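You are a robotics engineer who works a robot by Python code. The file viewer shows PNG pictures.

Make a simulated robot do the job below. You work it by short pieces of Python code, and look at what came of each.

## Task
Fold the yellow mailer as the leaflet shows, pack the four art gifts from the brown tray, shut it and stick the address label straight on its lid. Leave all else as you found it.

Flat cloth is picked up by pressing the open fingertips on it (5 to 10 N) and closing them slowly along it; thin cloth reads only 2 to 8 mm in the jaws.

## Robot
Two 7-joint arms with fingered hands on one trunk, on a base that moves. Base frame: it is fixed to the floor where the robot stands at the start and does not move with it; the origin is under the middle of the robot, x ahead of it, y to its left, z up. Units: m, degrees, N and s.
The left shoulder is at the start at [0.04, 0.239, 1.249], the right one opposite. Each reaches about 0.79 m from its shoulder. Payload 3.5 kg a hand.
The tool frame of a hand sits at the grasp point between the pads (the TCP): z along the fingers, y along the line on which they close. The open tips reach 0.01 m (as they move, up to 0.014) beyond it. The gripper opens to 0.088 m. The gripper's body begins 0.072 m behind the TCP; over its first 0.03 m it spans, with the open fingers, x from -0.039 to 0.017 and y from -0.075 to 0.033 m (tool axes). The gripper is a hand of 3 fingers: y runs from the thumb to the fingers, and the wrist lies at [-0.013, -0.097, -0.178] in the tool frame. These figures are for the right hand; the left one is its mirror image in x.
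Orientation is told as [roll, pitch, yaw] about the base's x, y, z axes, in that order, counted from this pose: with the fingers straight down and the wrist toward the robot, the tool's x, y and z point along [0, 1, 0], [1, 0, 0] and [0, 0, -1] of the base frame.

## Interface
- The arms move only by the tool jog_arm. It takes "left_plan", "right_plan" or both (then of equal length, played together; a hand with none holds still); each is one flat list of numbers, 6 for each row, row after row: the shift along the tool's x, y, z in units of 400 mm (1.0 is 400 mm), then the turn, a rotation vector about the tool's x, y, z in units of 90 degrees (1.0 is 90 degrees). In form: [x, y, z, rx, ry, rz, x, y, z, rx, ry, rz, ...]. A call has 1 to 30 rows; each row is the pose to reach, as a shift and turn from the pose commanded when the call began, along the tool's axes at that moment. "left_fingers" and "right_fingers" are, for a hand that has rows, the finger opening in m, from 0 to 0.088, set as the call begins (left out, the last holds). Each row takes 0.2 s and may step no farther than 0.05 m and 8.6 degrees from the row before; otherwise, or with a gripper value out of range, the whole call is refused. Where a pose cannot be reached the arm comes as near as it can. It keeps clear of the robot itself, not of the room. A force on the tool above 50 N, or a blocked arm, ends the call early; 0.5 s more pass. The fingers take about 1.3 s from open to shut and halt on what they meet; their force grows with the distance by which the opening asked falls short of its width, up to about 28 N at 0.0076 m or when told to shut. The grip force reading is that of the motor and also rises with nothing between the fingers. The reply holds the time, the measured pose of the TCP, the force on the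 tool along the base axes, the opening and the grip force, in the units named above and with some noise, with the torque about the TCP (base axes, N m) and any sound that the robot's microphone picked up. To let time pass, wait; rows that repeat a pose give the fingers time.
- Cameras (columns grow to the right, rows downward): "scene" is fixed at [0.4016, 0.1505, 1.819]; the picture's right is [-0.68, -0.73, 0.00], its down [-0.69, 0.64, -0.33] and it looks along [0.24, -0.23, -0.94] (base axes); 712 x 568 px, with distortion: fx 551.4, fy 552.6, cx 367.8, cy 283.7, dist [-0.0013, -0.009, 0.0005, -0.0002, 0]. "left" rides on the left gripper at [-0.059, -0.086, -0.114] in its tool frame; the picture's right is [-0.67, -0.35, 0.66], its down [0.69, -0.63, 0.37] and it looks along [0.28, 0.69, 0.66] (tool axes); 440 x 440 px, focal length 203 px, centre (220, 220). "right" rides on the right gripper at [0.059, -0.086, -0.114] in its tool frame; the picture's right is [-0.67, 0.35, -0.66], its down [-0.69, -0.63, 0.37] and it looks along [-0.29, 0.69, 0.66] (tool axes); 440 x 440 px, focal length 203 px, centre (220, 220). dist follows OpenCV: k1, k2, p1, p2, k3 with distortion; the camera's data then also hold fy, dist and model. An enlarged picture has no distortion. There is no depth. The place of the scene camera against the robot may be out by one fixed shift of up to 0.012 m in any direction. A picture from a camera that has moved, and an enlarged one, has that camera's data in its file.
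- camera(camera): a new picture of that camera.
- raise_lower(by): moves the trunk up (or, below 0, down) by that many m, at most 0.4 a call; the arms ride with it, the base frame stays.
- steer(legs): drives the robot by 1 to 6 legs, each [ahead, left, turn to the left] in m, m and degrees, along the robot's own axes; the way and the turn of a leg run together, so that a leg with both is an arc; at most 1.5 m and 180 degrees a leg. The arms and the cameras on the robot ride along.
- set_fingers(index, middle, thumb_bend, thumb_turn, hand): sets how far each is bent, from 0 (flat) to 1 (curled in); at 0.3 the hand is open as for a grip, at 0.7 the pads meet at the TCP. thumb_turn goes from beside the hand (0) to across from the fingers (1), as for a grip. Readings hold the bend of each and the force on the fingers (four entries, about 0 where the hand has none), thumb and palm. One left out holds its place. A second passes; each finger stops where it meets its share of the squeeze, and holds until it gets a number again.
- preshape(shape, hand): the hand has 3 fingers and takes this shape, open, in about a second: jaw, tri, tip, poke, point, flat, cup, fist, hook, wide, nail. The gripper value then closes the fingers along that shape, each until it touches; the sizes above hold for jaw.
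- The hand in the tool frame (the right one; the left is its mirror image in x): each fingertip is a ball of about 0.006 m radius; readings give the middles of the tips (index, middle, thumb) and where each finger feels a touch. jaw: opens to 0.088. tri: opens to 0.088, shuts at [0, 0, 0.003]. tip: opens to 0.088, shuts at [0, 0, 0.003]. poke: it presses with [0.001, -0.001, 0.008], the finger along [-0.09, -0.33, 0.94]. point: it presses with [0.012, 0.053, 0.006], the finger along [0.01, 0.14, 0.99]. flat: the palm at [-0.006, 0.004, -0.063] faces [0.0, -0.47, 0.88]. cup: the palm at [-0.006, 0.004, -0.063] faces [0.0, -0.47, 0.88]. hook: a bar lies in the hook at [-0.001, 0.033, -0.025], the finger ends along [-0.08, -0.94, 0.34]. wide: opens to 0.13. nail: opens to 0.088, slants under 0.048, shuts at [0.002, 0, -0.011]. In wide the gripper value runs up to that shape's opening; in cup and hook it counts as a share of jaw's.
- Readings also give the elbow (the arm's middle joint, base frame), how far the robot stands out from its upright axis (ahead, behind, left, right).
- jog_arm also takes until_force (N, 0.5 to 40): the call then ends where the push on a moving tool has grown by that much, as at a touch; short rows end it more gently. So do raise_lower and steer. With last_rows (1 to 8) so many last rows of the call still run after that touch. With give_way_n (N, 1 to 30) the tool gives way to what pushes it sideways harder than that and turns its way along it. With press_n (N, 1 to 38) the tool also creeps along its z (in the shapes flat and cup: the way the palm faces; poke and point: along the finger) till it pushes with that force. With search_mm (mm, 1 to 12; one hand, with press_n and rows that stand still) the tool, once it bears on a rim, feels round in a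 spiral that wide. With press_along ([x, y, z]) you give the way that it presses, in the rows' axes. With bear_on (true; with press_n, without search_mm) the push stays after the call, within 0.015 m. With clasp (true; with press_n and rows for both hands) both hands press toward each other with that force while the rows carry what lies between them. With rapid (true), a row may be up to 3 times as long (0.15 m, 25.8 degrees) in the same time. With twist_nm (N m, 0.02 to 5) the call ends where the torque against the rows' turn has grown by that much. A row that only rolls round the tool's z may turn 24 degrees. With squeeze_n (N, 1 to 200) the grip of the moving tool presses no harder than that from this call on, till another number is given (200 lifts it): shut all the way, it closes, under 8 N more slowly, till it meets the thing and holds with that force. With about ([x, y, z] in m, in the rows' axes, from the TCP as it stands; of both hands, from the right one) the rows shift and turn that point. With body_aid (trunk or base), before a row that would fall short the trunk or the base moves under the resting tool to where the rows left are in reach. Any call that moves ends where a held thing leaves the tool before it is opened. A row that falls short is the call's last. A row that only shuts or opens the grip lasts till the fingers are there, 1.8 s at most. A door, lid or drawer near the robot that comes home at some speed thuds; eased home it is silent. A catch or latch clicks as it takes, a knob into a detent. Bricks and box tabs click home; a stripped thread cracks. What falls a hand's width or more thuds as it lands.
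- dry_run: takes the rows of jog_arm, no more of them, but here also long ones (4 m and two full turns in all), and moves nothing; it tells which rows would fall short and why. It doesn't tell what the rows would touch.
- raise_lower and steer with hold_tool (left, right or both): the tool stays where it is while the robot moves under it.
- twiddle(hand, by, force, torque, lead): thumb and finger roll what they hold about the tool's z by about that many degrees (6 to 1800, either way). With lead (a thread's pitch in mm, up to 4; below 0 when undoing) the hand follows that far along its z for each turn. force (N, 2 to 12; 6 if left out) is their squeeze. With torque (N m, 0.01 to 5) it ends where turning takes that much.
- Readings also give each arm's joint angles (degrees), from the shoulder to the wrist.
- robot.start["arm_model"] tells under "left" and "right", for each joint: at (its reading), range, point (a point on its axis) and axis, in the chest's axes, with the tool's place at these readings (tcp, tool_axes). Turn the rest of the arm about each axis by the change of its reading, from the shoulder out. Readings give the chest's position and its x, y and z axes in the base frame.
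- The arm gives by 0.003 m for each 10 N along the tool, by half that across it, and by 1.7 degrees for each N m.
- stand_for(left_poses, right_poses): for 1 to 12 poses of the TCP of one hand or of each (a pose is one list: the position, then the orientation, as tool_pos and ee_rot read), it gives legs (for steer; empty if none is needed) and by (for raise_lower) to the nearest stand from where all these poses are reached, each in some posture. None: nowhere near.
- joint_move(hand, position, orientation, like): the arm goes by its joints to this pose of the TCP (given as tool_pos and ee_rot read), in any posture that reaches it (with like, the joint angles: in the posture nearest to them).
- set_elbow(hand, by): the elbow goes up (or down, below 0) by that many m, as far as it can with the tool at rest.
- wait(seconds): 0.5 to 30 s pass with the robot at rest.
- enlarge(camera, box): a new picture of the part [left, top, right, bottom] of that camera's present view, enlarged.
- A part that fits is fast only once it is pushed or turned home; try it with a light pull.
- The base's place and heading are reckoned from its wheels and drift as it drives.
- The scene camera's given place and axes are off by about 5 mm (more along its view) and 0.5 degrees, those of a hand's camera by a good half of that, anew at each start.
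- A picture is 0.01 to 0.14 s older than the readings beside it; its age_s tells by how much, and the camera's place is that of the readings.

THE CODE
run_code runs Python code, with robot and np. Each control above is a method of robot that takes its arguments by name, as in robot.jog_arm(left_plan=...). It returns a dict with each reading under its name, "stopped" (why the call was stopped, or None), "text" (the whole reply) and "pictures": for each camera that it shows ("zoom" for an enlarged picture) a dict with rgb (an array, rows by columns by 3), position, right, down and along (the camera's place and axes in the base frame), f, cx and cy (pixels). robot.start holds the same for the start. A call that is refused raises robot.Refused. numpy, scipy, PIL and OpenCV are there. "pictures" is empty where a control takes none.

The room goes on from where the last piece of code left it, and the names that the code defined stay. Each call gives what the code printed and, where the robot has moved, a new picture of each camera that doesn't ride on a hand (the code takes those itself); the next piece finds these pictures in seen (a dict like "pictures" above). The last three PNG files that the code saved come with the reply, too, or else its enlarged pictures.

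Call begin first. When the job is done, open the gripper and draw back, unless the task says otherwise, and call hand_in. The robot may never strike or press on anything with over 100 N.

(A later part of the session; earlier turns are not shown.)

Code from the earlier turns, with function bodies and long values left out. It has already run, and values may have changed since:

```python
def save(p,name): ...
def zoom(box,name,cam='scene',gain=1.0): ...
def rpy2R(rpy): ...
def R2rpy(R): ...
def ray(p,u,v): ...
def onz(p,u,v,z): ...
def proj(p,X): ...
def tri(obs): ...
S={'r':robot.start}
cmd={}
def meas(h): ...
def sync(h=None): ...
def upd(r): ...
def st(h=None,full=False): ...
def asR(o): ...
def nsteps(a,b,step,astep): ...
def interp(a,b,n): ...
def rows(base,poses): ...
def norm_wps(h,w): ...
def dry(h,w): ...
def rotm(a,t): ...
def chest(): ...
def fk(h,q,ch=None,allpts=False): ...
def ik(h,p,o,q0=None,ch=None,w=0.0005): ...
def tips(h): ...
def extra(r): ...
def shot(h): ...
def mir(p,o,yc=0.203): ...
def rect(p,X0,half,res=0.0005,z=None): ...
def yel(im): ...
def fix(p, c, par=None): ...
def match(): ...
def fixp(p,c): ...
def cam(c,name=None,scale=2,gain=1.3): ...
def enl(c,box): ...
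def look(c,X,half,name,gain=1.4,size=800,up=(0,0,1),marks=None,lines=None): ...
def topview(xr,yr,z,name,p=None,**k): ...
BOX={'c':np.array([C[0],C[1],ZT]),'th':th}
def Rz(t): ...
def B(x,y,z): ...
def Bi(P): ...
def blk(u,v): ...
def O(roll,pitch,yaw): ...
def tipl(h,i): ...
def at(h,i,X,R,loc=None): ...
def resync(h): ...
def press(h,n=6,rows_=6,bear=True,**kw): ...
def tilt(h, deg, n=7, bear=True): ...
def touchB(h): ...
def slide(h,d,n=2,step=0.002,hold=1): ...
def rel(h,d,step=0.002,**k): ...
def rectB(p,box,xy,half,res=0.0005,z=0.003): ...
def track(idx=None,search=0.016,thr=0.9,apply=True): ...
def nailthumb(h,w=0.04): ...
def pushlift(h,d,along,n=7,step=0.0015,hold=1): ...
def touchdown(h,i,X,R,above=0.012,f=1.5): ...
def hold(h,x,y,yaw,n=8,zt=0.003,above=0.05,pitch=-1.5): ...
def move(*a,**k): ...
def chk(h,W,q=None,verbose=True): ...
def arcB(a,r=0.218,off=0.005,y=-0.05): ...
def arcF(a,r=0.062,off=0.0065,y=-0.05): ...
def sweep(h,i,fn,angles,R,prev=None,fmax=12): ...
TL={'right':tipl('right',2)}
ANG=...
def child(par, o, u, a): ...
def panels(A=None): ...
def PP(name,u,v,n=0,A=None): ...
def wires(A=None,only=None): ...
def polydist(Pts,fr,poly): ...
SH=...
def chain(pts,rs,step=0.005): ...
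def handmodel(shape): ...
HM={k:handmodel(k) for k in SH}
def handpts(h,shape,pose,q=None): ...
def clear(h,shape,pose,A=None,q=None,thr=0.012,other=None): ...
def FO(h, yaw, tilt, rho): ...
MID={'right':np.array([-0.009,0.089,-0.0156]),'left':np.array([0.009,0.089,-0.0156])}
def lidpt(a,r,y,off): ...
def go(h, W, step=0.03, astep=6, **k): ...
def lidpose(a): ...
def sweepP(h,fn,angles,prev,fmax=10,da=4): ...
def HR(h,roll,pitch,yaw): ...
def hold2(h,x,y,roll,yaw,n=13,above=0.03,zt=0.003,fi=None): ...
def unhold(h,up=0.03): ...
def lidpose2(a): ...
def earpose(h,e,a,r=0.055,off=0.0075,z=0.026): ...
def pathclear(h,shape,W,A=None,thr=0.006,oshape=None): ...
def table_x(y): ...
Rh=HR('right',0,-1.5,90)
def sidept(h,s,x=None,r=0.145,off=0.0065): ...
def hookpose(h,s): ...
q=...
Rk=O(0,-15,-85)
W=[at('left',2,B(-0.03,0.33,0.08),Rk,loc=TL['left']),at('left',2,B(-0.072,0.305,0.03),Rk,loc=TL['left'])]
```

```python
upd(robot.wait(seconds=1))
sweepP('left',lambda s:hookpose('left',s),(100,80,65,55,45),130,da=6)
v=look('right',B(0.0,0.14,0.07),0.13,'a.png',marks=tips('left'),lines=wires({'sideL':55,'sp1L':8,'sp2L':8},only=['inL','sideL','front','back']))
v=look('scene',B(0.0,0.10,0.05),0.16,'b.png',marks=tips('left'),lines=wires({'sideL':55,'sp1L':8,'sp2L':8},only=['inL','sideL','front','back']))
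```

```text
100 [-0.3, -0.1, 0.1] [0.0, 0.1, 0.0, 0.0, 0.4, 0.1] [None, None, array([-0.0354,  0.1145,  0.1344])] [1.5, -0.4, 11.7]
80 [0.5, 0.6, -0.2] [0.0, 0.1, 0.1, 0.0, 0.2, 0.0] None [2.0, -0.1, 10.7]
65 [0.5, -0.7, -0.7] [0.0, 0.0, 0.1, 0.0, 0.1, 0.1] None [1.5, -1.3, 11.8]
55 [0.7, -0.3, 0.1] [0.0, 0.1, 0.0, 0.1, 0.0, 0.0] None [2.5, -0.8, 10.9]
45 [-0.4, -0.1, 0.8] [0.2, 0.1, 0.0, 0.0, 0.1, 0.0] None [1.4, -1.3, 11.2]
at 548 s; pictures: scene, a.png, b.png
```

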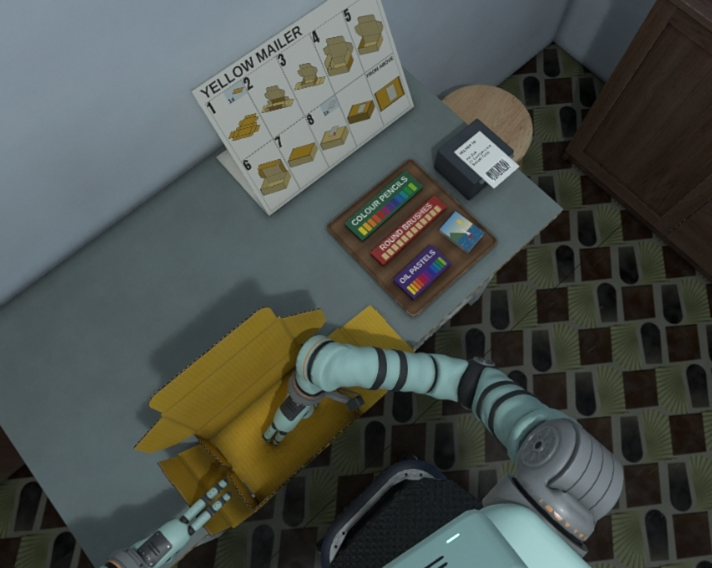

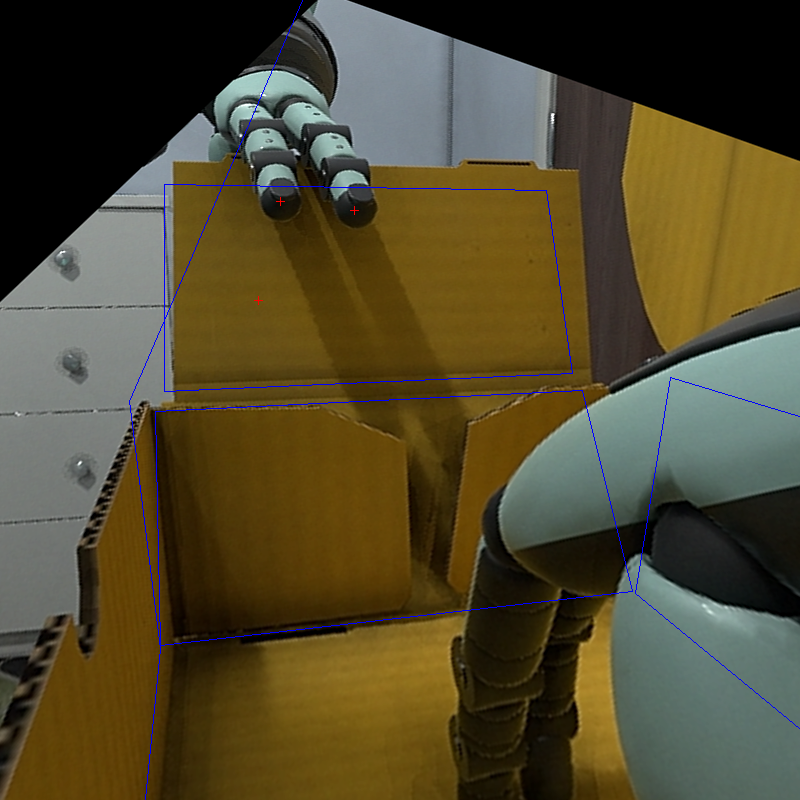

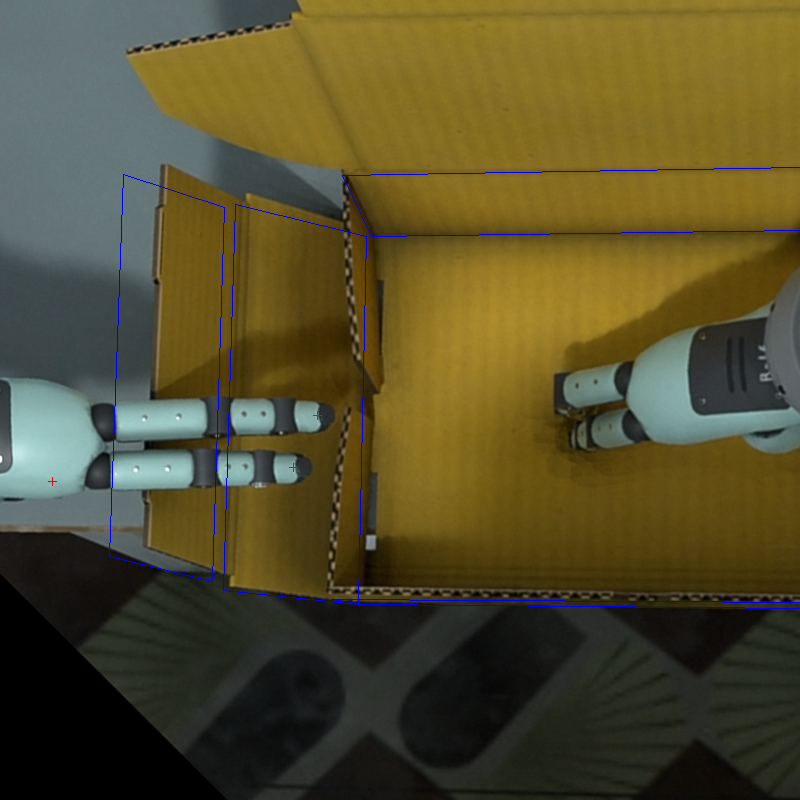

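```python
ANG.update(sideL=59,sp1L=12,sp2L=8)
p,R=cmd['left']; go('left',[(p+[0,0.02,0.05],R),(p+[0,0.08,0.07],R)])
unhold('right',0.11)
p,R=cmd['right']; go('right',[(B(-0.02,-0.27,0.12),R)])
upd(robot.preshape(shape='jaw',hand='left')); sync('left')
nailthumb('right'); TL['right']=tipl('right',2)
track(idx=[11,12,20,22],thr=0.8,apply=False)
v=look('scene',B(0.0,0.0,0.03),0.30,'a.png',lines=wires(),size=1100)
for (x,y,roll,yaw) in((0,0.02,0,-90),(0,0.0,0,-90),(0.005,0.0,0,-70),(0.01,-0.0,0,-55)):
    P=(B(x,y,0.012),HR('left',roll,-1.5,yaw)); q,e,ea=ik('left',*P)
    print(x,y,yaw,np.round(q),round(e,4),[c for c in clear('left','jaw',P,q=q,thr=0.03) if c[2] not in('base','table')])
```

```text
[[0.0091, 0.0752, -0.0164], [-0.0081, 0.055, -0.006], [0.0003, -0.027, -0.0121]] [0.08, 0.27, 0.39, 1.0]
track n 3 inl 3 shift [-0.0008 -0.0003] deg -0.23090909622093897
[0.5698 0.2011 0.749 ] -1.1271212469033165
0 0.02 -90 [ 45.  32. -41. 107.  92. -87.  -7.] 0.0 [(-22, 'arm', 'inL'), (19, 'wrist', 'inL')]
0 0.0 -90 [ 52.  35. -51. 105.  91. -76.  -6.] 0.0 [(-15, 'arm', 'inL')]
0.005 0.0 -70 [ 45.  31. -45. 112.  73. -80.  18.] 0.0 [(-28, 'arm', 'inL')]
0.01 -0.0 -55 [ 36.  22. -38. 114.  60. -92.  30.] 0.0 [(-26, 'arm', 'inL'), (25, 'arm', 'spL'), (26, 'middle', 'back')]
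at 563 s; pictures: scene, a.png
```

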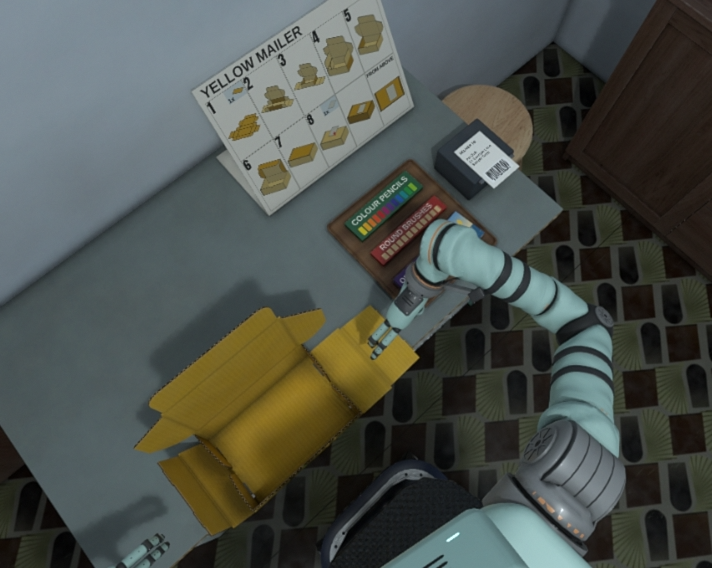

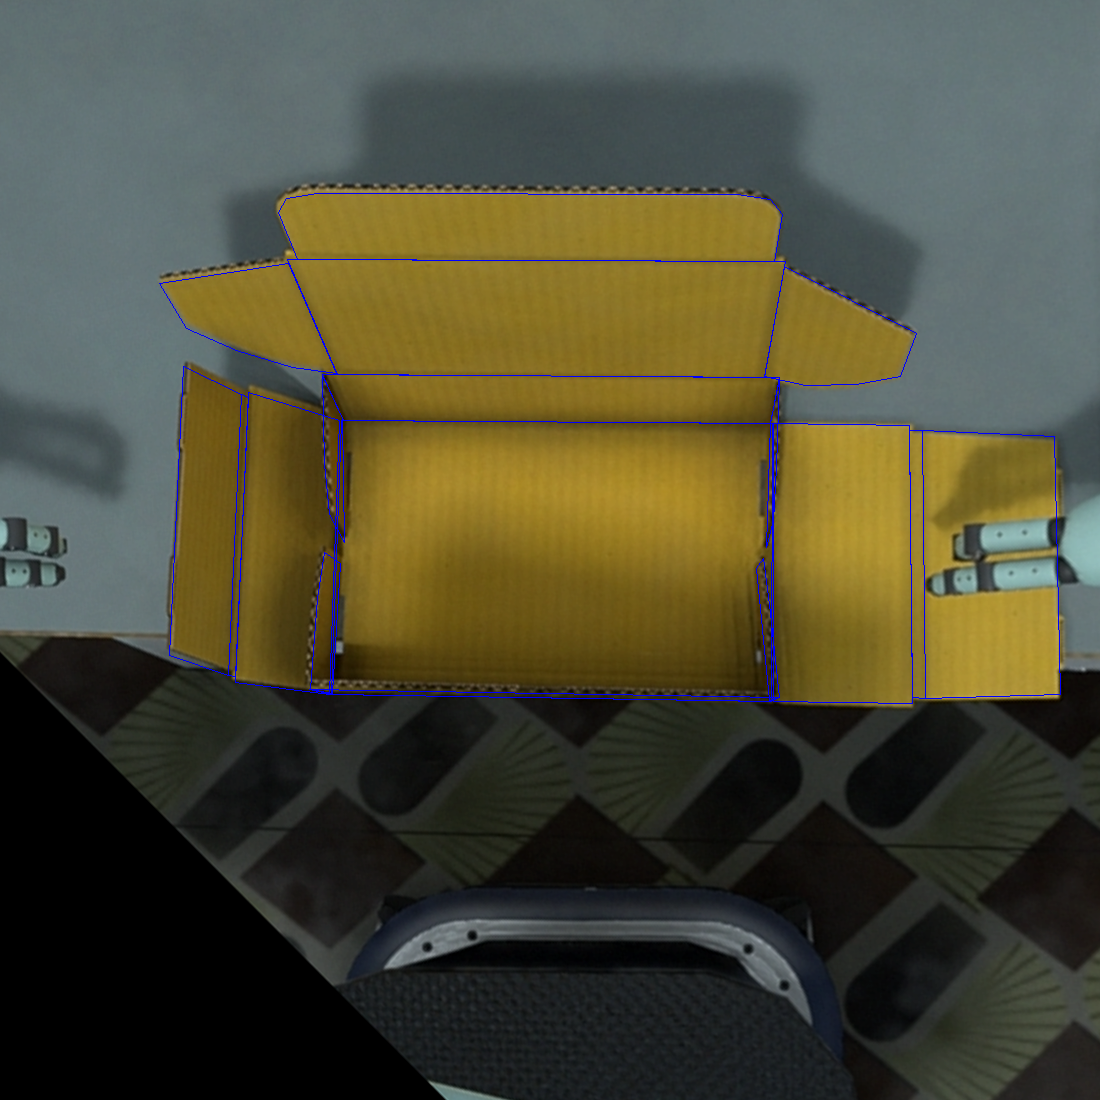

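```python
BOX['c']=B(0.0,0,0); BOX['th']+=np.radians(-0.3); ANG.update(back=83.5,front=88)
r=upd(robot.raise_lower(by=0.10)); sync(); print(extra(r)); st(full=True); print(r['chest position'])
for (x,y,roll,yaw) in((0,0.02,0,-90),(0,0.0,0,-90),(0.0,-0.01,0,-90),(0.005,0.0,0,-70)):
    P=(B(x,y,0.012),HR('left',roll,-1.5,yaw)); q,e,ea=ik('left',*P)
    print(x,y,yaw,np.round(q),round(e,4),[c for c in clear('left','jaw',P,q=q,thr=0.03) if c[2] not in('base','table')])
q=None; PH=(B(0,0,0.012),HR('left',0,-1.5,-90))
for s in(0,10,30,60,70,80,90,115,135):
    P=hookpose('right',s); q,e,ea=ik('right',*P,q0=q); A={'sideR':min(s,90),'sp1R':max(0,s-90)}
    print(s,np.round(q),round(e,4),clear('right','nt',P,A,q=q,other=handpts('left','jaw',PH)))
```

```text
[]
left pos [0.5415 0.4798 1.0094] rot [0.0, -14.9, -86.1] F [0.2, 0.0, 0.3] w 0.0804 gf 0.1 ff [0.0, 0.0, 0.0, 0.0, 0.0, 0.0]
    joints [19.5, 69.7, -6.4, 107.7, 145.7, -91.2, -34.1] elbow [0.276, 0.7166, 1.1024] tips [[-0.0047, 0.0492, 0.0015], [0.0087, 0.0495, 0.0038], [0.0001, -0.0517, 0.0012]]
right pos [ 0.5437 -0.0685  0.9674] rot [-0.1, -1.0, 89.0] F [0.1, 0.1, 0.6] w 0.093 gf 0.0 ff [0.1, 0.0, 0.0, 0.0, 0.0, 0.0]
    joints [30.1, 71.4, -23.1, 110.3, 132.7, -88.3, -30.2] elbow [0.2999, -0.31, 1.1206] tips [[0.0102, 0.08, -0.0207], [-0.0085, 0.089, -0.0163], [0.0003, -0.027, -0.0121]]
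[0.1491, 0.2004, 1.1985]
0 0.02 -90 [ 40.  26. -51.  82.  91. -68. -32.] 0.0 [(4, 'arm', 'inL'), (19, 'wrist', 'inL')]
0 0.0 -90 [ 43.  25. -55.  80.  90. -64. -30.] 0.0 [(9, 'arm', 'inL')]
0.0 -0.01 -90 [ 43.  23. -55.  79.  89. -65. -30.] 0.0 [(9, 'arm', 'inL')]
0.005 0.0 -70 [ 33.  21. -46.  88.  68. -66.  -8.] 0.0 [(-3, 'arm', 'inL')]
0 [ 10.  48. -28.  89. 121. -69. -68.] 0.0 [(-2, 'thumb', 'inR')]
10 [ 10.  51. -27.  94. 121. -69. -64.] 0.0 [(0, 'thumb', 'inR')]
30 [ 15.  53. -27.  99. 120. -70. -54.] 0.0 [(-1, 'thumb', 'inR')]
60 [ 20.  53. -28. 109. 114. -68. -39.] 0.0 [(-1, 'thumb', 'inR')]
70 [ 22.  52. -30. 111. 110. -68. -34.] 0.0 [(-1, 'thumb', 'inR')]
80 [ 25.  50. -32. 113. 107. -67. -29.] 0.0 [(-1, 'thumb', 'inR')]
90 [ 27.  47. -35. 113. 103. -67. -25.] 0.0 [(-1, 'thumb', 'inR')]
115 [ 29.  44. -37. 113.  98. -66. -21.] 0.0 [(-1, 'thumb', 'inR')]
135 [ 30.  41. -39. 111.  95. -65. -20.] 0.0 [(-1, 'thumb', 'inR'), (17, 'middle', 'o_wrist')]
at 567 s; pictures: scene
```

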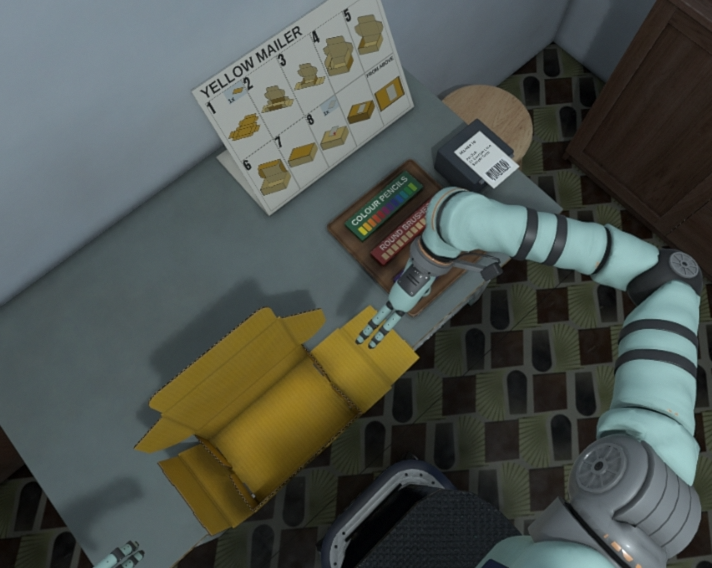

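```python
def edgepts(name,A=None):
    (O_,U,V,N),poly=panels(A)[name]; P=[O_+u*U+v*V for u,v in poly+poly[:1]]
    return chain(P,[0]*len(P),0.002)[:,:3]
for a in range(40,91,8):
    A={'sideR':a,'sp1R':10,'sp2R':10}; E=edgepts('inR',A); d=polydist(E,*panels(A)['dustR']); print(a,round(d.min(),4),E[d.argmin()])
Rh=HR('left',0,-1.5,-90)
W=[(B(-0.01,0.1,0.20),Rh),(B(0.0,0.005,0.12),Rh)]
print(pathclear('left','jaw',W,thr=0.015)); go('left',W)
hold2('left',0.0,0.005,0,-90,n=11,above=0.06); st('left',True)
v=look('right',B(0.0,0.14,0.12),0.15,'a.png')
```

```text
40 0.053 [ 0.0721 -0.2212  0.1182]
48 0.0321 [ 0.072  -0.2049  0.1326]
56 0.011 [ 0.0721 -0.1855  0.1408]
64 0.0004 [ 0.0731 -0.1631  0.1239]
72 0.0028 [ 0.0742 -0.1468  0.102 ]
80 0.0049 [ 0.0747 -0.1351  0.0903]
88 0.0076 [ 0.075  -0.1247  0.0854]
{}
!! off left 0.0052 0.3
[]
left pos [0.5715 0.2064 0.7608] rot [0.5, -1.8, -91.3] F [0.1, 3.1, 11.4] w 0.0773 gf 0.0 ff [0.0, 7.2, 0.0, 0.1, 4.6, 0.0]
pitch -1.3 [array([-0.003 , -0.0439,  0.0118]), array([ 0.01  , -0.0447,  0.0101]), array([0.0016, 0.0547, 0.0102])]
left pos [0.5715 0.2064 0.7608] rot [0.5, -1.8, -91.3] F [0.1, 3.1, 11.4] w 0.0773 gf 0.0 ff [0.0, 7.2, 0.0, 0.1, 4.6, 0.0]
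    joints [37.7, 22.2, -46.7, 81.3, 87.0, -71.4, -31.3] elbow [0.3783, 0.5089, 0.9682] tips [[-0.0047, 0.0492, 0.0015], [0.0083, 0.05, 0.0033], [0.0001, -0.0494, 0.0]]
at 578 s; pictures: scene, a.png
```

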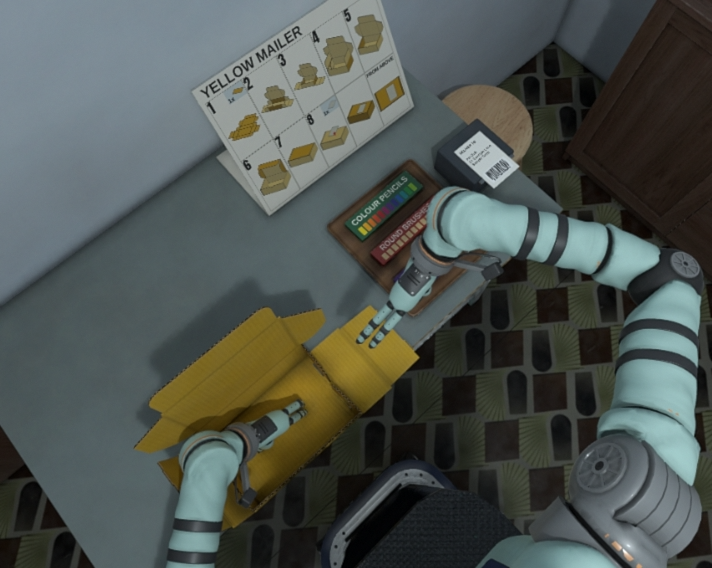

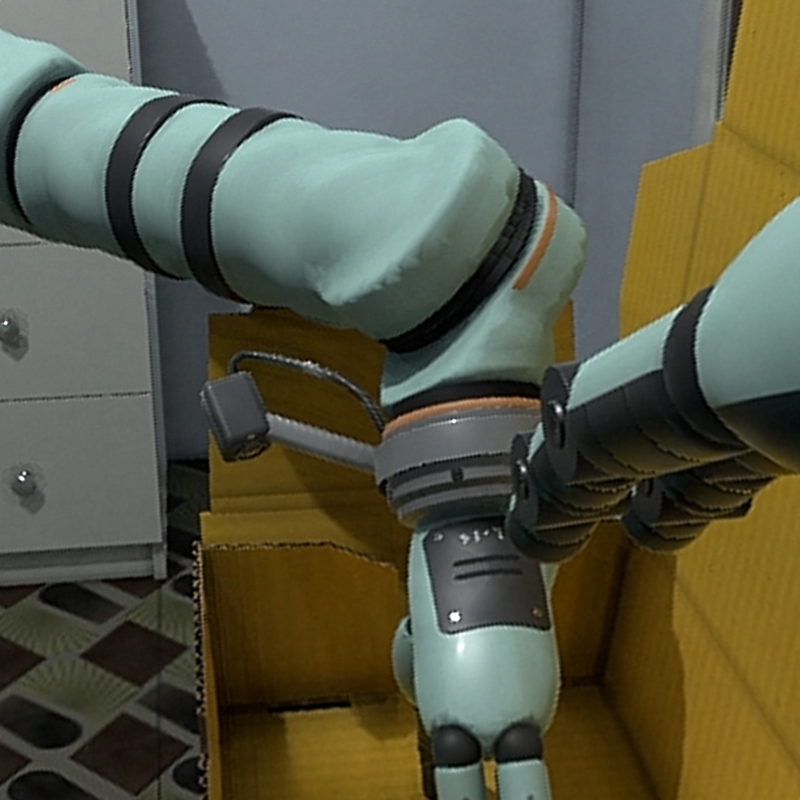

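```python
Rn=FO('right',25,25,0)
def nud(d): return at('right',1,PP('dustR',0.055,0.088,0.0065)+Rz(BOX['th'])@np.array([d,0,-0.1*d]),Rn,loc=MID['right'])
print(Bi(PP('dustR',0.055,0.088,0.0065)),clear('right','nt',nud(0),other=handpts('left','jaw',meas('left'))))
W=[nud(-0.03)]; print(pathclear('right','nt',W,oshape='jaw')); go('right',W); sync('right')
for d in (0,0.015,0.03,0.042):
    r=go('right',[nud(d)],step=0.006,hold=2); print(d,r['right_force'],r['right_finger forces'],touchB('right'))
go('right',[nud(-0.03)],step=0.006)
v=look('scene',B(0.05,-0.12,0.1),0.14,'a.png',lines=wires(only=['dustR','lid','back','tuck','ebR']))
v=look('left',B(0.06,-0.14,0.11),0.10,'b.png',lines=wires(only=['dustR','lid','back','tuck','ebR']))
```

```text
[ 0.0717 -0.1625  0.1673] [(-1, 'middle', 'dustR')]
{}
0 [0.0, 0.4, 0.5] [0.0, 0.0, 0.0, 0.1, 0.0, 0.0] None
0.015 [-0.6, 0.9, -0.1] [0.0, 0.3, 0.0, 0.1, 0.0, 0.0] None
0.03 [0.1, -0.2, 0.6] [0.0, 0.1, 0.0, 0.0, 0.0, 0.0] None
0.042 [0.2, 0.1, 0.1] [0.0, 0.3, 0.0, 0.1, 0.0, 0.1] [None, array([ 0.1217, -0.1615,  0.1647]), None]
at 592 s; pictures: scene, a.png, b.png
```

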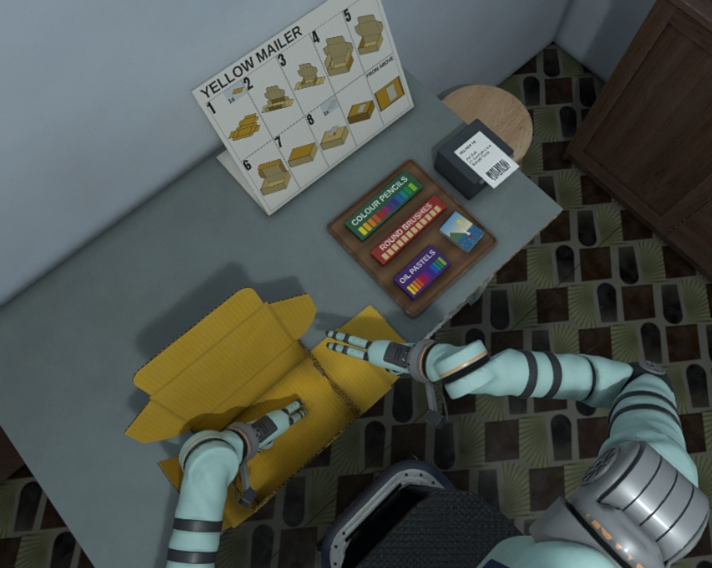

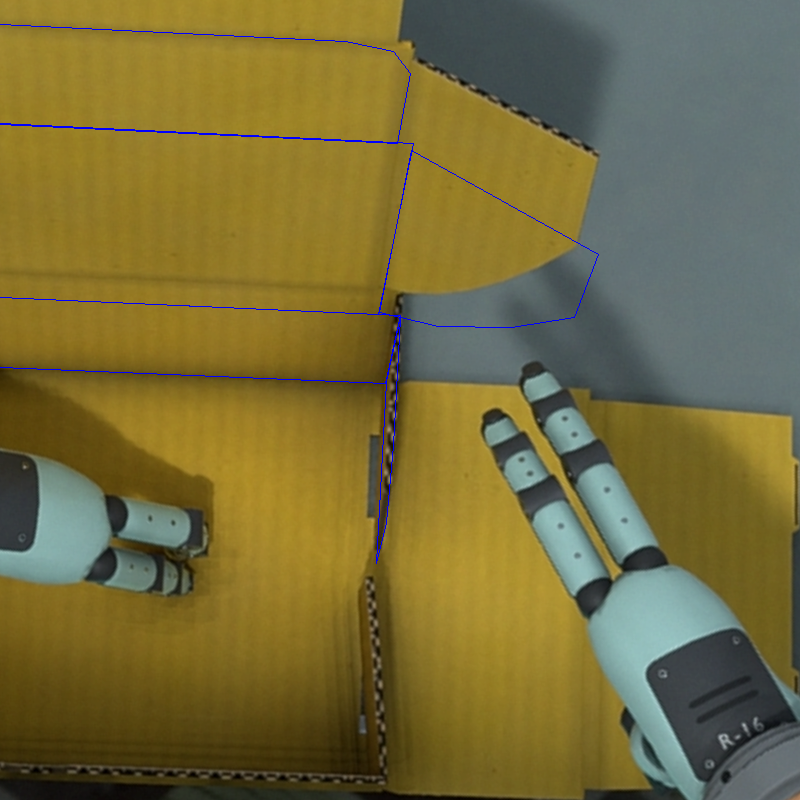

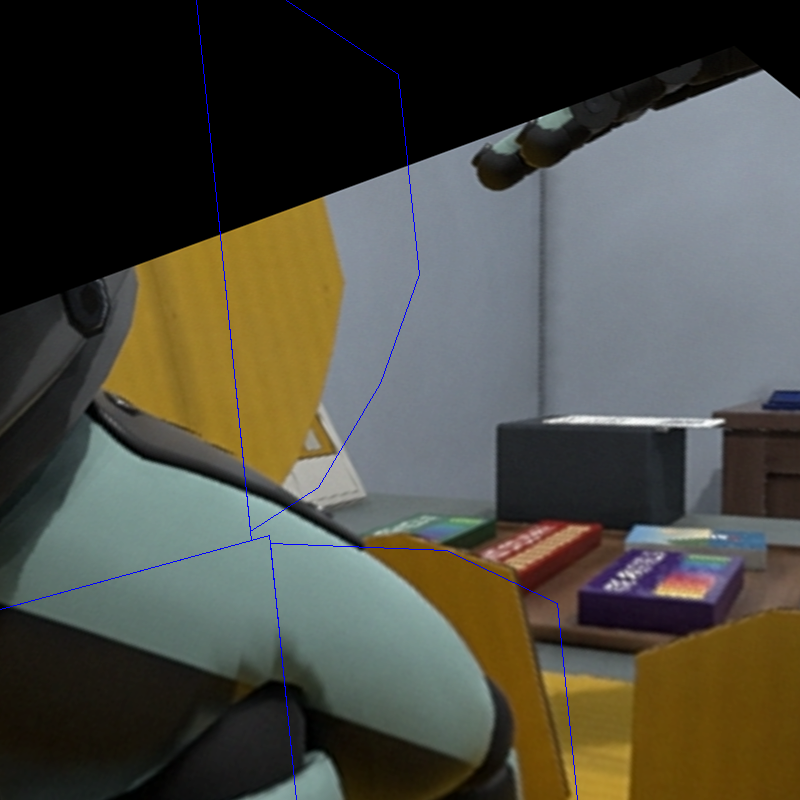

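```python
ANG.update(back=77,lid=-3,dustR=18)
Rk=O(0,-15,85)
W=[at('right',2,B(-0.06,-0.33,0.10),Rk,loc=TL['right']),at('right',2,B(-0.074,-0.305,0.035),Rk,loc=TL['right'])]
print(pathclear('right','nt',W,oshape='jaw')); go('right',W); sync('right')
go('right',[at('right',2,B(-0.072,-0.305,-0.010),Rk,loc=TL['right'])],step=0.01,until_force=3)
go('right',[at('right',2,B(-0.065,-0.268,-0.010),Rk,loc=TL['right'])],step=0.005,until_force=3)
print([Bi(t) for t in tips('right')],S['r']['right_finger forces'])
v=look('right',B(-0.06,-0.27,0.0),0.05,'a.png',marks=tips('right'),lines=wires(only=['inR']))
sweepP('right',lambda s:hookpose('right',s),(4,12,28,45),-1,da=4)
v=look('right',B(-0.0,-0.18,0.07),0.12,'b.png',marks=tips('right'))
```

```text
{}
[array([-0.0664, -0.1665,  0.0272]), array([-0.047 , -0.1582,  0.0253]), array([-0.065 , -0.2679, -0.0092])] [0.0, 0.1, 0.1, 0.0, 0.5, 0.0]
4 [0.6, 0.1, 0.0] [0.1, 0.0, 0.0, 0.1, 0.5, 0.1] [None, None, array([-0.0632, -0.2782,  0.0117])] [-0.4, 1.8, 10.4]
12 [0.0, -0.4, 0.3] [0.0, 0.1, 0.1, 0.0, 1.5, 0.1] [None, None, array([-0.0538, -0.2774,  0.0368])] [0.2, 1.2, 10.5]
28 [-1.2, -0.5, -0.4] [0.1, 0.0, 0.0, 0.0, 1.0, 0.0] [None, None, array([-0.0392, -0.2479,  0.0685])] [2.2, 0.7, 10.4]
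45 [-1.7, -1.6, -1.3] [0.0, 0.1, 0.1, 0.0, 0.8, 0.1] [None, None, array([-0.0405, -0.223 ,  0.1026])] [2.6, 1.2, 11.2]
at 607 s; pictures: scene, a.png, b.png
```

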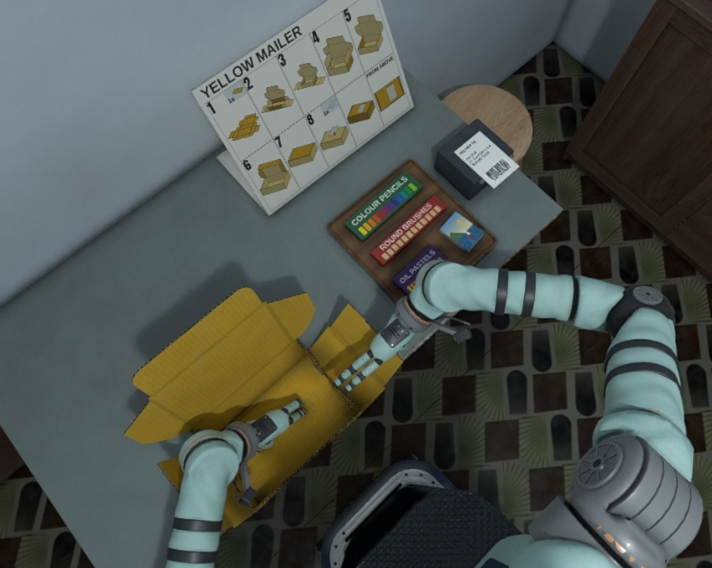

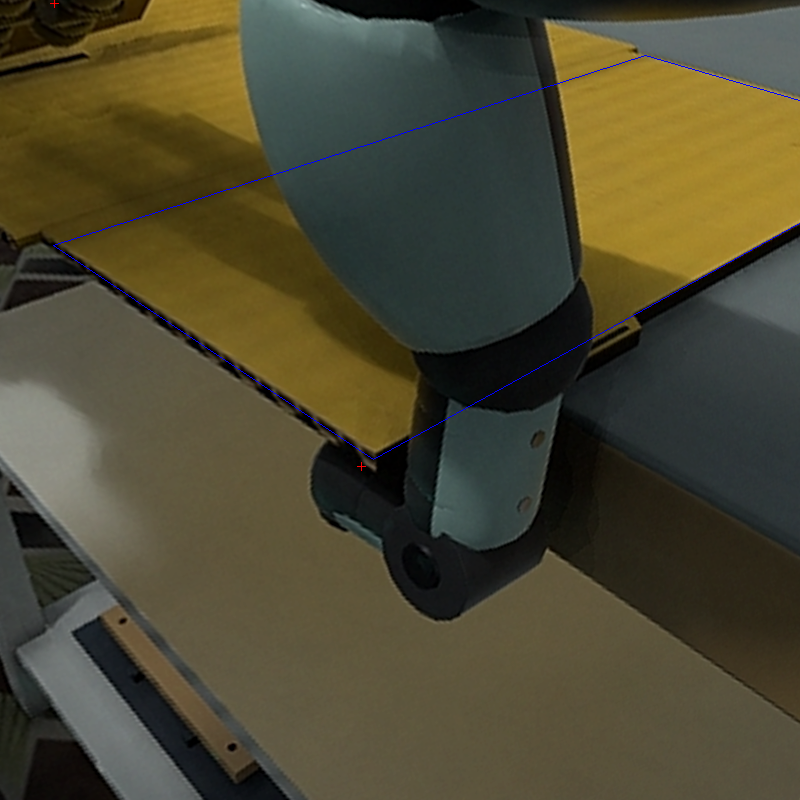

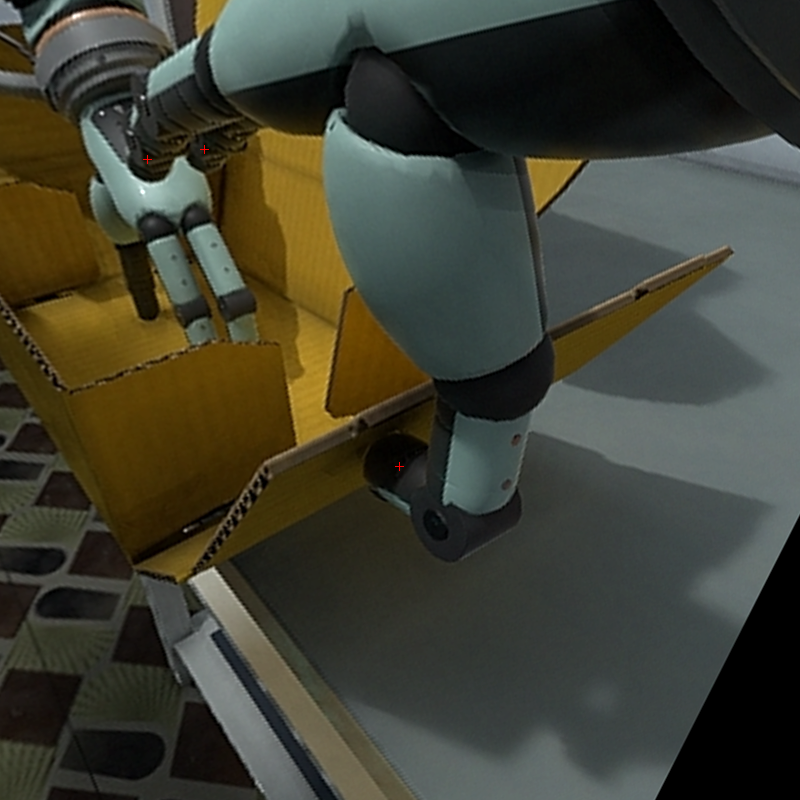

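```python
sweepP('right',lambda s:hookpose('right',s),(70,90,105,118),45,da=5)
v=look('left',B(0.0,-0.11,0.07),0.11,'a.png',marks=tips('right'))
v=look('right',B(0.0,-0.12,0.07),0.10,'b.png',marks=tips('right'))
```

```text
70 [-0.5, -1.6, 0.0] [0.0, 0.0, 0.0, 0.1, 0.8, 0.0] [None, None, array([-0.0401, -0.1708,  0.1327])] [1.0, 2.2, 10.7]
90 [-0.3, -2.1, -0.1] [0.0, 0.1, 0.1, 0.0, 0.9, 0.1] [None, None, array([-0.0377, -0.1217,  0.1371])] [1.6, 0.5, 10.0]
105 [0.6, -1.5, -0.1] [0.0, 0.0, 0.0, 0.0, 1.1, 0.1] [None, None, array([-0.0368, -0.1083,  0.1332])] [1.5, 1.6, 9.7]
118 [0.4, -1.5, -0.1] [0.0, 0.0, 0.1, 0.1, 1.5, 0.0] [None, None, array([-0.0374, -0.0946,  0.1308])] [1.2, 2.0, 9.1]
at 617 s; pictures: scene, a.png, b.png
```

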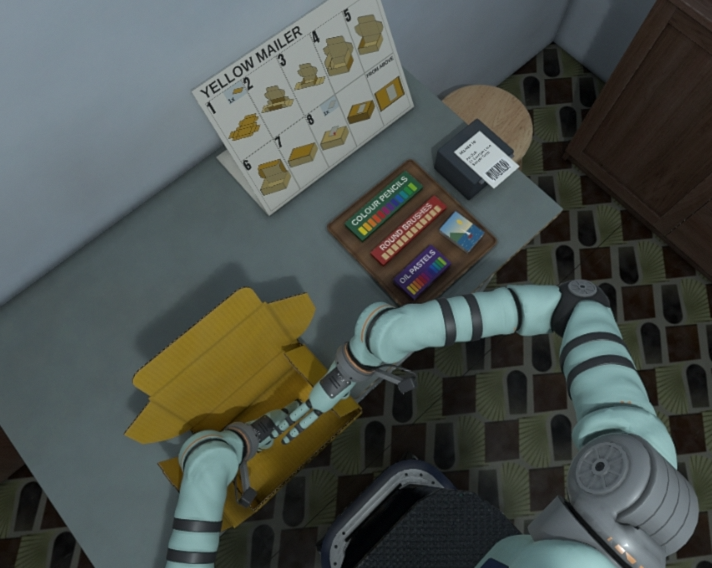

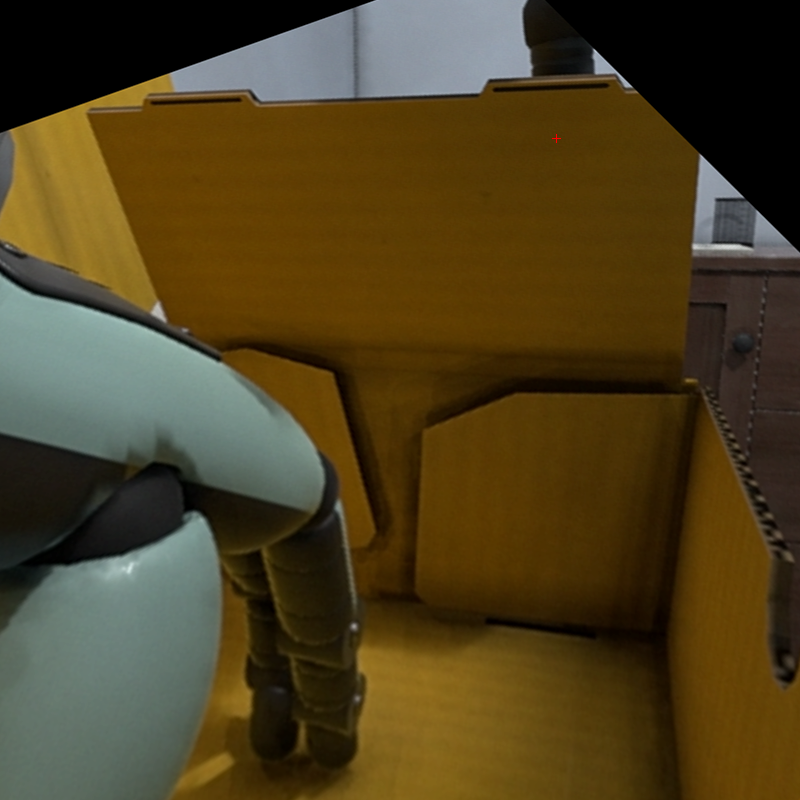

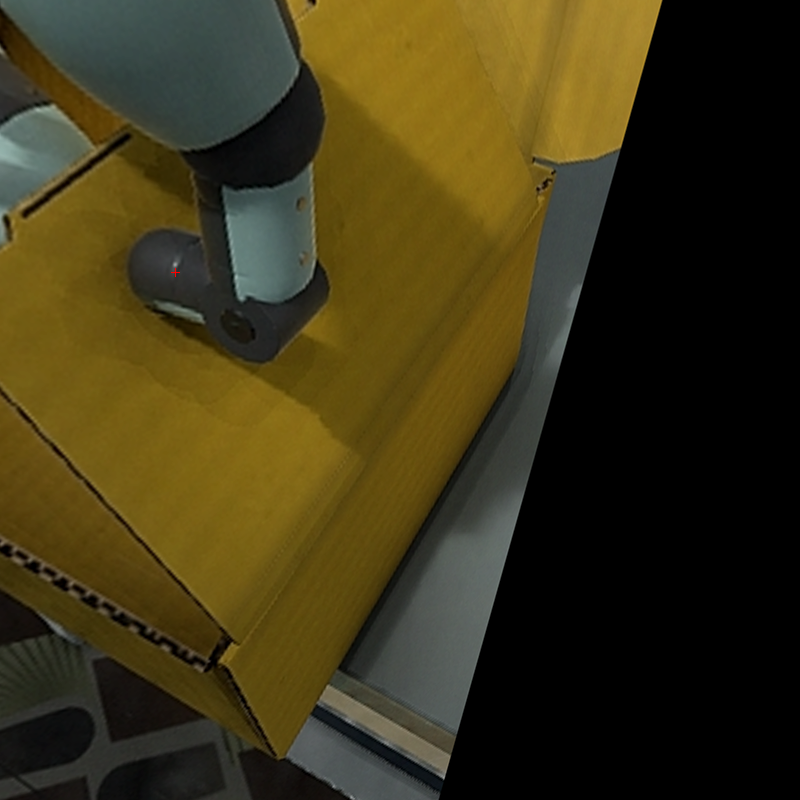

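```python
sweepP('right',lambda s:hookpose('right',s),(80,45),118,da=6)
ANG.update(sideR=59,sp1R=10,sp2R=7)
p,R=cmd['right']; go('right',[(p+[0,-0.02,0.05],R),(p+[0,-0.09,0.06],R)])
upd(robot.preshape(shape='jaw',hand='right')); sync('right')
def jawshape(w):
    k='j%d'%round(w*1000)
    if k not in HM:
        t=np.clip(w/0.088,0,1); SH[k]={f:[np.array(a)*t+np.array(b)*(1-t) for a,b in zip(SH['jaw'][f],SH['shut'][f])] for f in 'imt'}; HM[k]=handmodel(k)
    return k
unhold('left',0.02)
move(left=(None,None),lf=0.04,hold=4,quiet=True); sync('left')
hold2('left',0.0,0.015,0,-90,n=10,above=0.015)
v=look('scene',B(0.0,0.0,0.03),0.25,'a.png',lines=wires(),size=1000)
def rollwp(h,s):
    # returns pose and opening for progress s (70..270)
    t=1 if h=='left' else -1; off=0.007
    if s<=90:
        a=np.radians(s); r_=0.137; Fp=np.array([0.123+r_*np.cos(a)+off*np.sin(a),0.003+r_*np.sin(a)-off*np.cos(a)])
    else:
        ph=s-90; a=np.radians(ph); rr=np.interp(ph,[0,60,90,120,150,180],[0.058,0.056,0.056,0.056,0.052,0.048])
        H=np.array([np.interp(ph,[0,90,180],[0.123,0.118,0.118]),0.079])
        Fp=H+rr*np.array([-np.sin(a),np.cos(a)])+off*np.array([np.cos(a),np.sin(a)])
    if s<=165:
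        pitch=np.interp(s,[70,130,165],[-38,-38,-33]); d=0.0995
    else:
        Tp=np.array([np.interp(s,[165,180,190],[0.148,0.135,0.1305]),np.interp(s,[165,180,210,240,270],[0.048,0.052,0.050,0.040,0.031])])
        e=Fp-Tp; d=min(0.0995,np.linalg.norm(e)); pitch=-np.degrees(np.arctan2(e[1],-e[0]))
    R=O(0,pitch,-t*90); w=max(0,d-0.012)
    return (B(0.0,t*Fp[0],Fp[1])-R@np.array([0,d/2,0.0025]),R),w,pitch
def rollA(h,s):
    k='L' if h=='left' else 'R'; ph=max(0,s-90)
    return {'side'+k:min(s,90),'sp1'+k:min(ph*0.6,90),'sp2'+k:ph-min(ph*0.6,90)}
q=None; oth=handpts('left',jawshape(0.04),meas('left'),q=S['r']['left_joint angles'])
for s in (60,75,90,120,150,165,180,195,210,225,240,255,270):
    P,w,pitch=rollwp('right',s); q,e,ea=ik('right',*P,q0=q)
    print(s,round(w,3),round(pitch),np.round(q),round(e,4),clear('right',jawshape(w),P,rollA('right',s),q=q,other=oth,thr=0.006))
```

```text
80 [-0.3, 1.0, 1.3] [0.0, 0.1, 0.0, 0.0, 0.3, 0.0] None [1.0, 0.1, 10.0]
45 [-0.1, -0.4, -0.2] [0.1, 0.1, 0.1, 0.0, 0.0, 0.0] None [1.2, -0.1, 11.2]
!! off left 0.005 0.5
[]
left pos [0.5701 0.2158 0.7633] rot [0.2, -0.4, -91.9] F [-0.3, 0.1, 10.6] w 0.0385 gf 0.0 ff [5.5, 3.0, 0.0, 0.1, 2.0, 0.1]
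pitch 0.2 [array([-0.0053, -0.0113,  0.011 ]), array([ 0.0084, -0.0118,  0.0105]), array([-0.    ,  0.0417,  0.0109])]
60 0.088 -38 [ 22.  48. -26.  73. 157. -90. -75.] 0.0 [(0, 'middle', 'inR'), (1, 'index', 'inR')]
75 0.088 -38 [ 22.  48. -27.  80. 153. -83. -72.] 0.0 [(0, 'middle', 'inR'), (1, 'index', 'inR')]
90 0.088 -38 [ 23.  46. -29.  84. 149. -78. -70.] 0.0 [(0, 'middle', 'inR'), (1, 'index', 'inR')]
120 0.088 -38 [ 24.  43. -31.  85. 144. -74. -70.] 0.0 [(-3, 'middle', 'inR'), (-2, 'index', 'inR')]
150 0.088 -35 [ 26.  41. -34.  85. 138. -70. -69.] 0.0 [(-5, 'middle', 'inR'), (-4, 'index', 'inR')]
165 0.088 -33 [ 26.  40. -35.  84. 135. -68. -69.] 0.0 [(-5, 'middle', 'inR'), (-4, 'index', 'inR')]
180 0.069 -25 [ 29.  40. -39.  88. 124. -64. -59.] 0.0 [(-4, 'index', 'inR'), (-4, 'middle', 'inR'), (5, 'thumb', 'sideR')]
195 0.059 -17 [ 32.  41. -42.  91. 113. -64. -48.] 0.0 [(-3, 'index', 'inR'), (-3, 'middle', 'inR'), (1, 'thumb', 'sideR')]
210 0.053 -6 [ 36.  41. -47.  93. 102. -67. -36.] 0.0 [(-3, 'index', 'inR'), (-3, 'middle', 'inR'), (0, 'thumb', 'sideR')]
225 0.044 -1 [ 38.  41. -49.  94.  98. -69. -30.] 0.0 [(-2, 'index', 'inR'), (-2, 'middle', 'inR'), (1, 'thumb', 'sideR'), (5, 'thumb', 'spR')]
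240 0.033 3 [ 40.  41. -51.  93.  95. -70. -26.] 0.0 [(-2, 'index', 'inR'), (-2, 'middle', 'inR'), (1, 'thumb', 'sideR'), (2, 'thumb', 'spR')]
255 0.02 5 [ 40.  41. -52.  93.  94. -71. -25.] 0.0 [(-2, 'index', 'inR'), (-2, 'middle', 'inR'), (1, 'thumb', 'sideR'), (2, 'thumb', 'spR')]
270 0.008 0 [ 37.  42. -49.  92.  99. -68. -34.] 0.0 [(-4, 'index', 'efR'), (-2, 'index', 'inR'), (-2, 'middle', 'inR'), (0, 'middle', 'ebR'), (1, 'thumb', 'sideR'), (5, 'index', 'sideR'), (5, 'middle', 'sideR')]
at 635 s; pictures: scene, a.png
```

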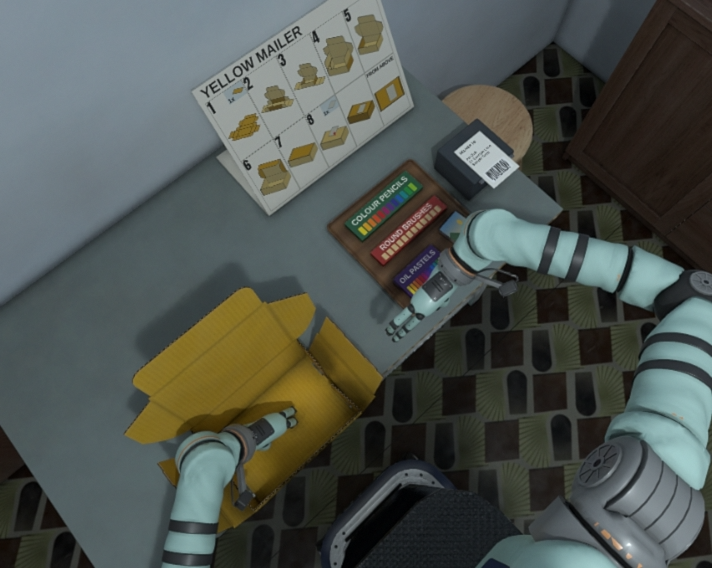

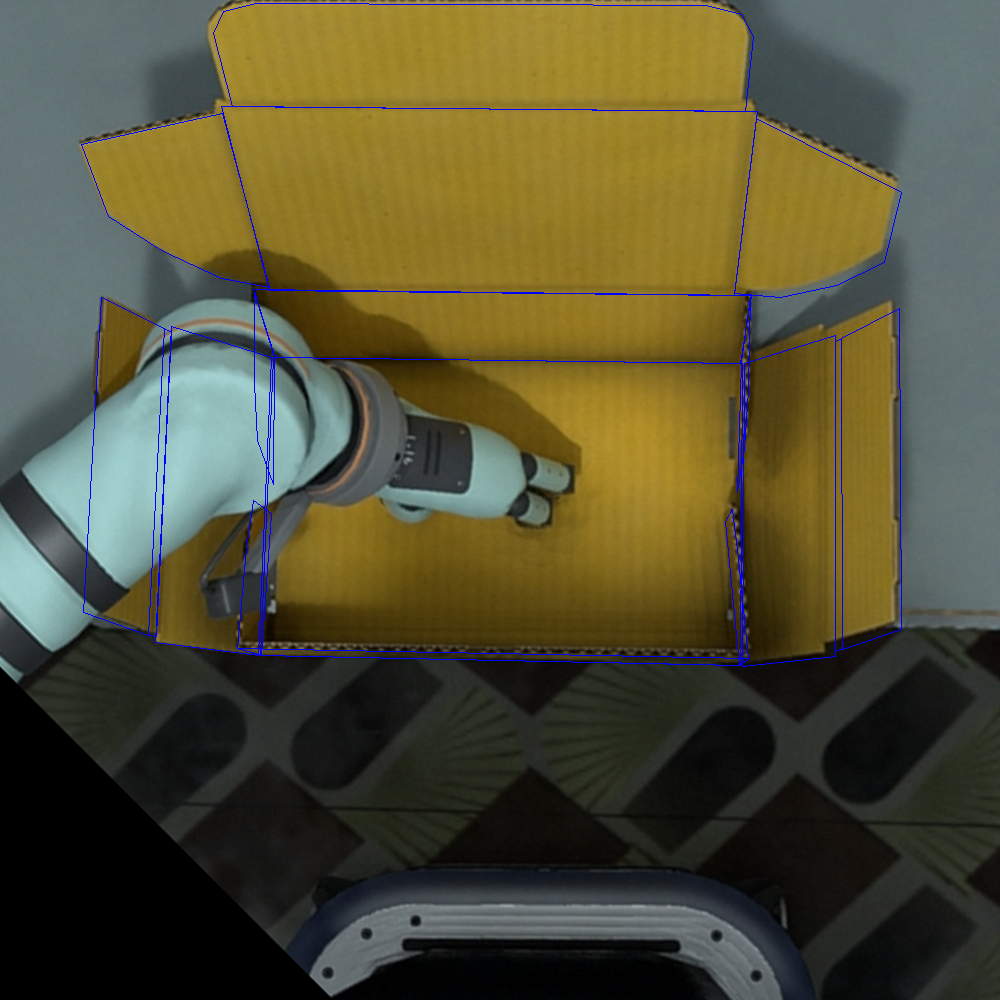

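```python
BOX['c']=B(0.002,0,0); BOX['th']+=np.radians(0.3); ANG.update(sideR=63,sp1R=8,sp2R=5)
P,w,_=rollwp('right',56)
W=[(P[0]+[0,-0.03,0.03],P[1]),P]; print(pathclear('right','jaw',W)); go('right',W); sync('right')
def roll(h,ss,prev,fmax=12,sq=None):
    for s in ss:
        aa=list(np.linspace(prev,s,int(np.ceil(abs(s-prev)/6))+1)[1:]); prev=s
        w=rollwp(h,s)[1]; k={}
        if abs(w-WO[h])>0.0031: k[h[0]+'f']=float(w); WO[h]=w
        if sq: k['squeeze_n']=sq
        r=go(h,[rollwp(h,x)[0] for x in aa],step=0.008,hold=2,**k); o='left' if h=='right' else 'right'
        print(s,'w',round(w,3),r[h+'_gripper_width'],r[h+'_force'],r[h+'_finger forces'],touchB(h),r[o+'_force'])
        if np.linalg.norm(r[h+'_force'])>fmax or r['stopped']: print('halt',r['stopped']); return False
    return True
WO={'right':0.0875,'left':0.0875}
roll('right',(80,110,135,160,172,182),56)
v=look('left',B(0.0,-0.11,0.06),0.11,'a.png',marks=tips('right'))
v=look('right',B(0.0,-0.11,0.06),0.10,'b.png',marks=tips('right'))
```

```text
{}
80 w 0.088 0.0803 [0.2, 0.5, -0.1] [0.1, 0.1, 0.1, 0.1, 0.0, 0.0] None [1.2, -0.9, 8.8]
110 w 0.088 0.0803 [-0.3, -1.8, -0.2] [0.0, 1.4, 0.0, 0.0, 0.0, 0.0] [None, array([ 0.0084, -0.1039,  0.132 ]), None] [-0.3, -0.3, 10.3]
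135 w 0.088 0.0808 [0.6, -1.5, 2.5] [0.0, 2.2, 0.1, 0.0, 0.0, 0.0] [None, array([ 0.0074, -0.0794,  0.1223]), None] [-0.6, 0.4, 10.2]
160 w 0.088 0.0808 [0.0, -2.8, 2.6] [0.0, 2.7, 0.0, 0.0, 0.0, 0.0] [None, array([ 0.0092, -0.0658,  0.1009]), None] [1.2, -1.1, 10.3]
172 w 0.077 0.0763 [0.4, -0.9, 0.9] [0.0, 1.8, 0.0, 0.1, 0.0, 0.0] [None, array([ 0.0079, -0.0597,  0.0902]), None] [0.8, -0.9, 9.9]
182 w 0.067 0.0527 [-0.7, -1.7, 0.2] [1.4, 0.4, 0.0, 0.0, 1.5, 0.0] [array([-0.0052, -0.0706,  0.0772]), array([ 0.0064, -0.0672,  0.0759]), array([-0.0007, -0.122 ,  0.0559])] [-0.7, -1.5, 6.1]
at 649 s; pictures: scene, a.png, b.png
```

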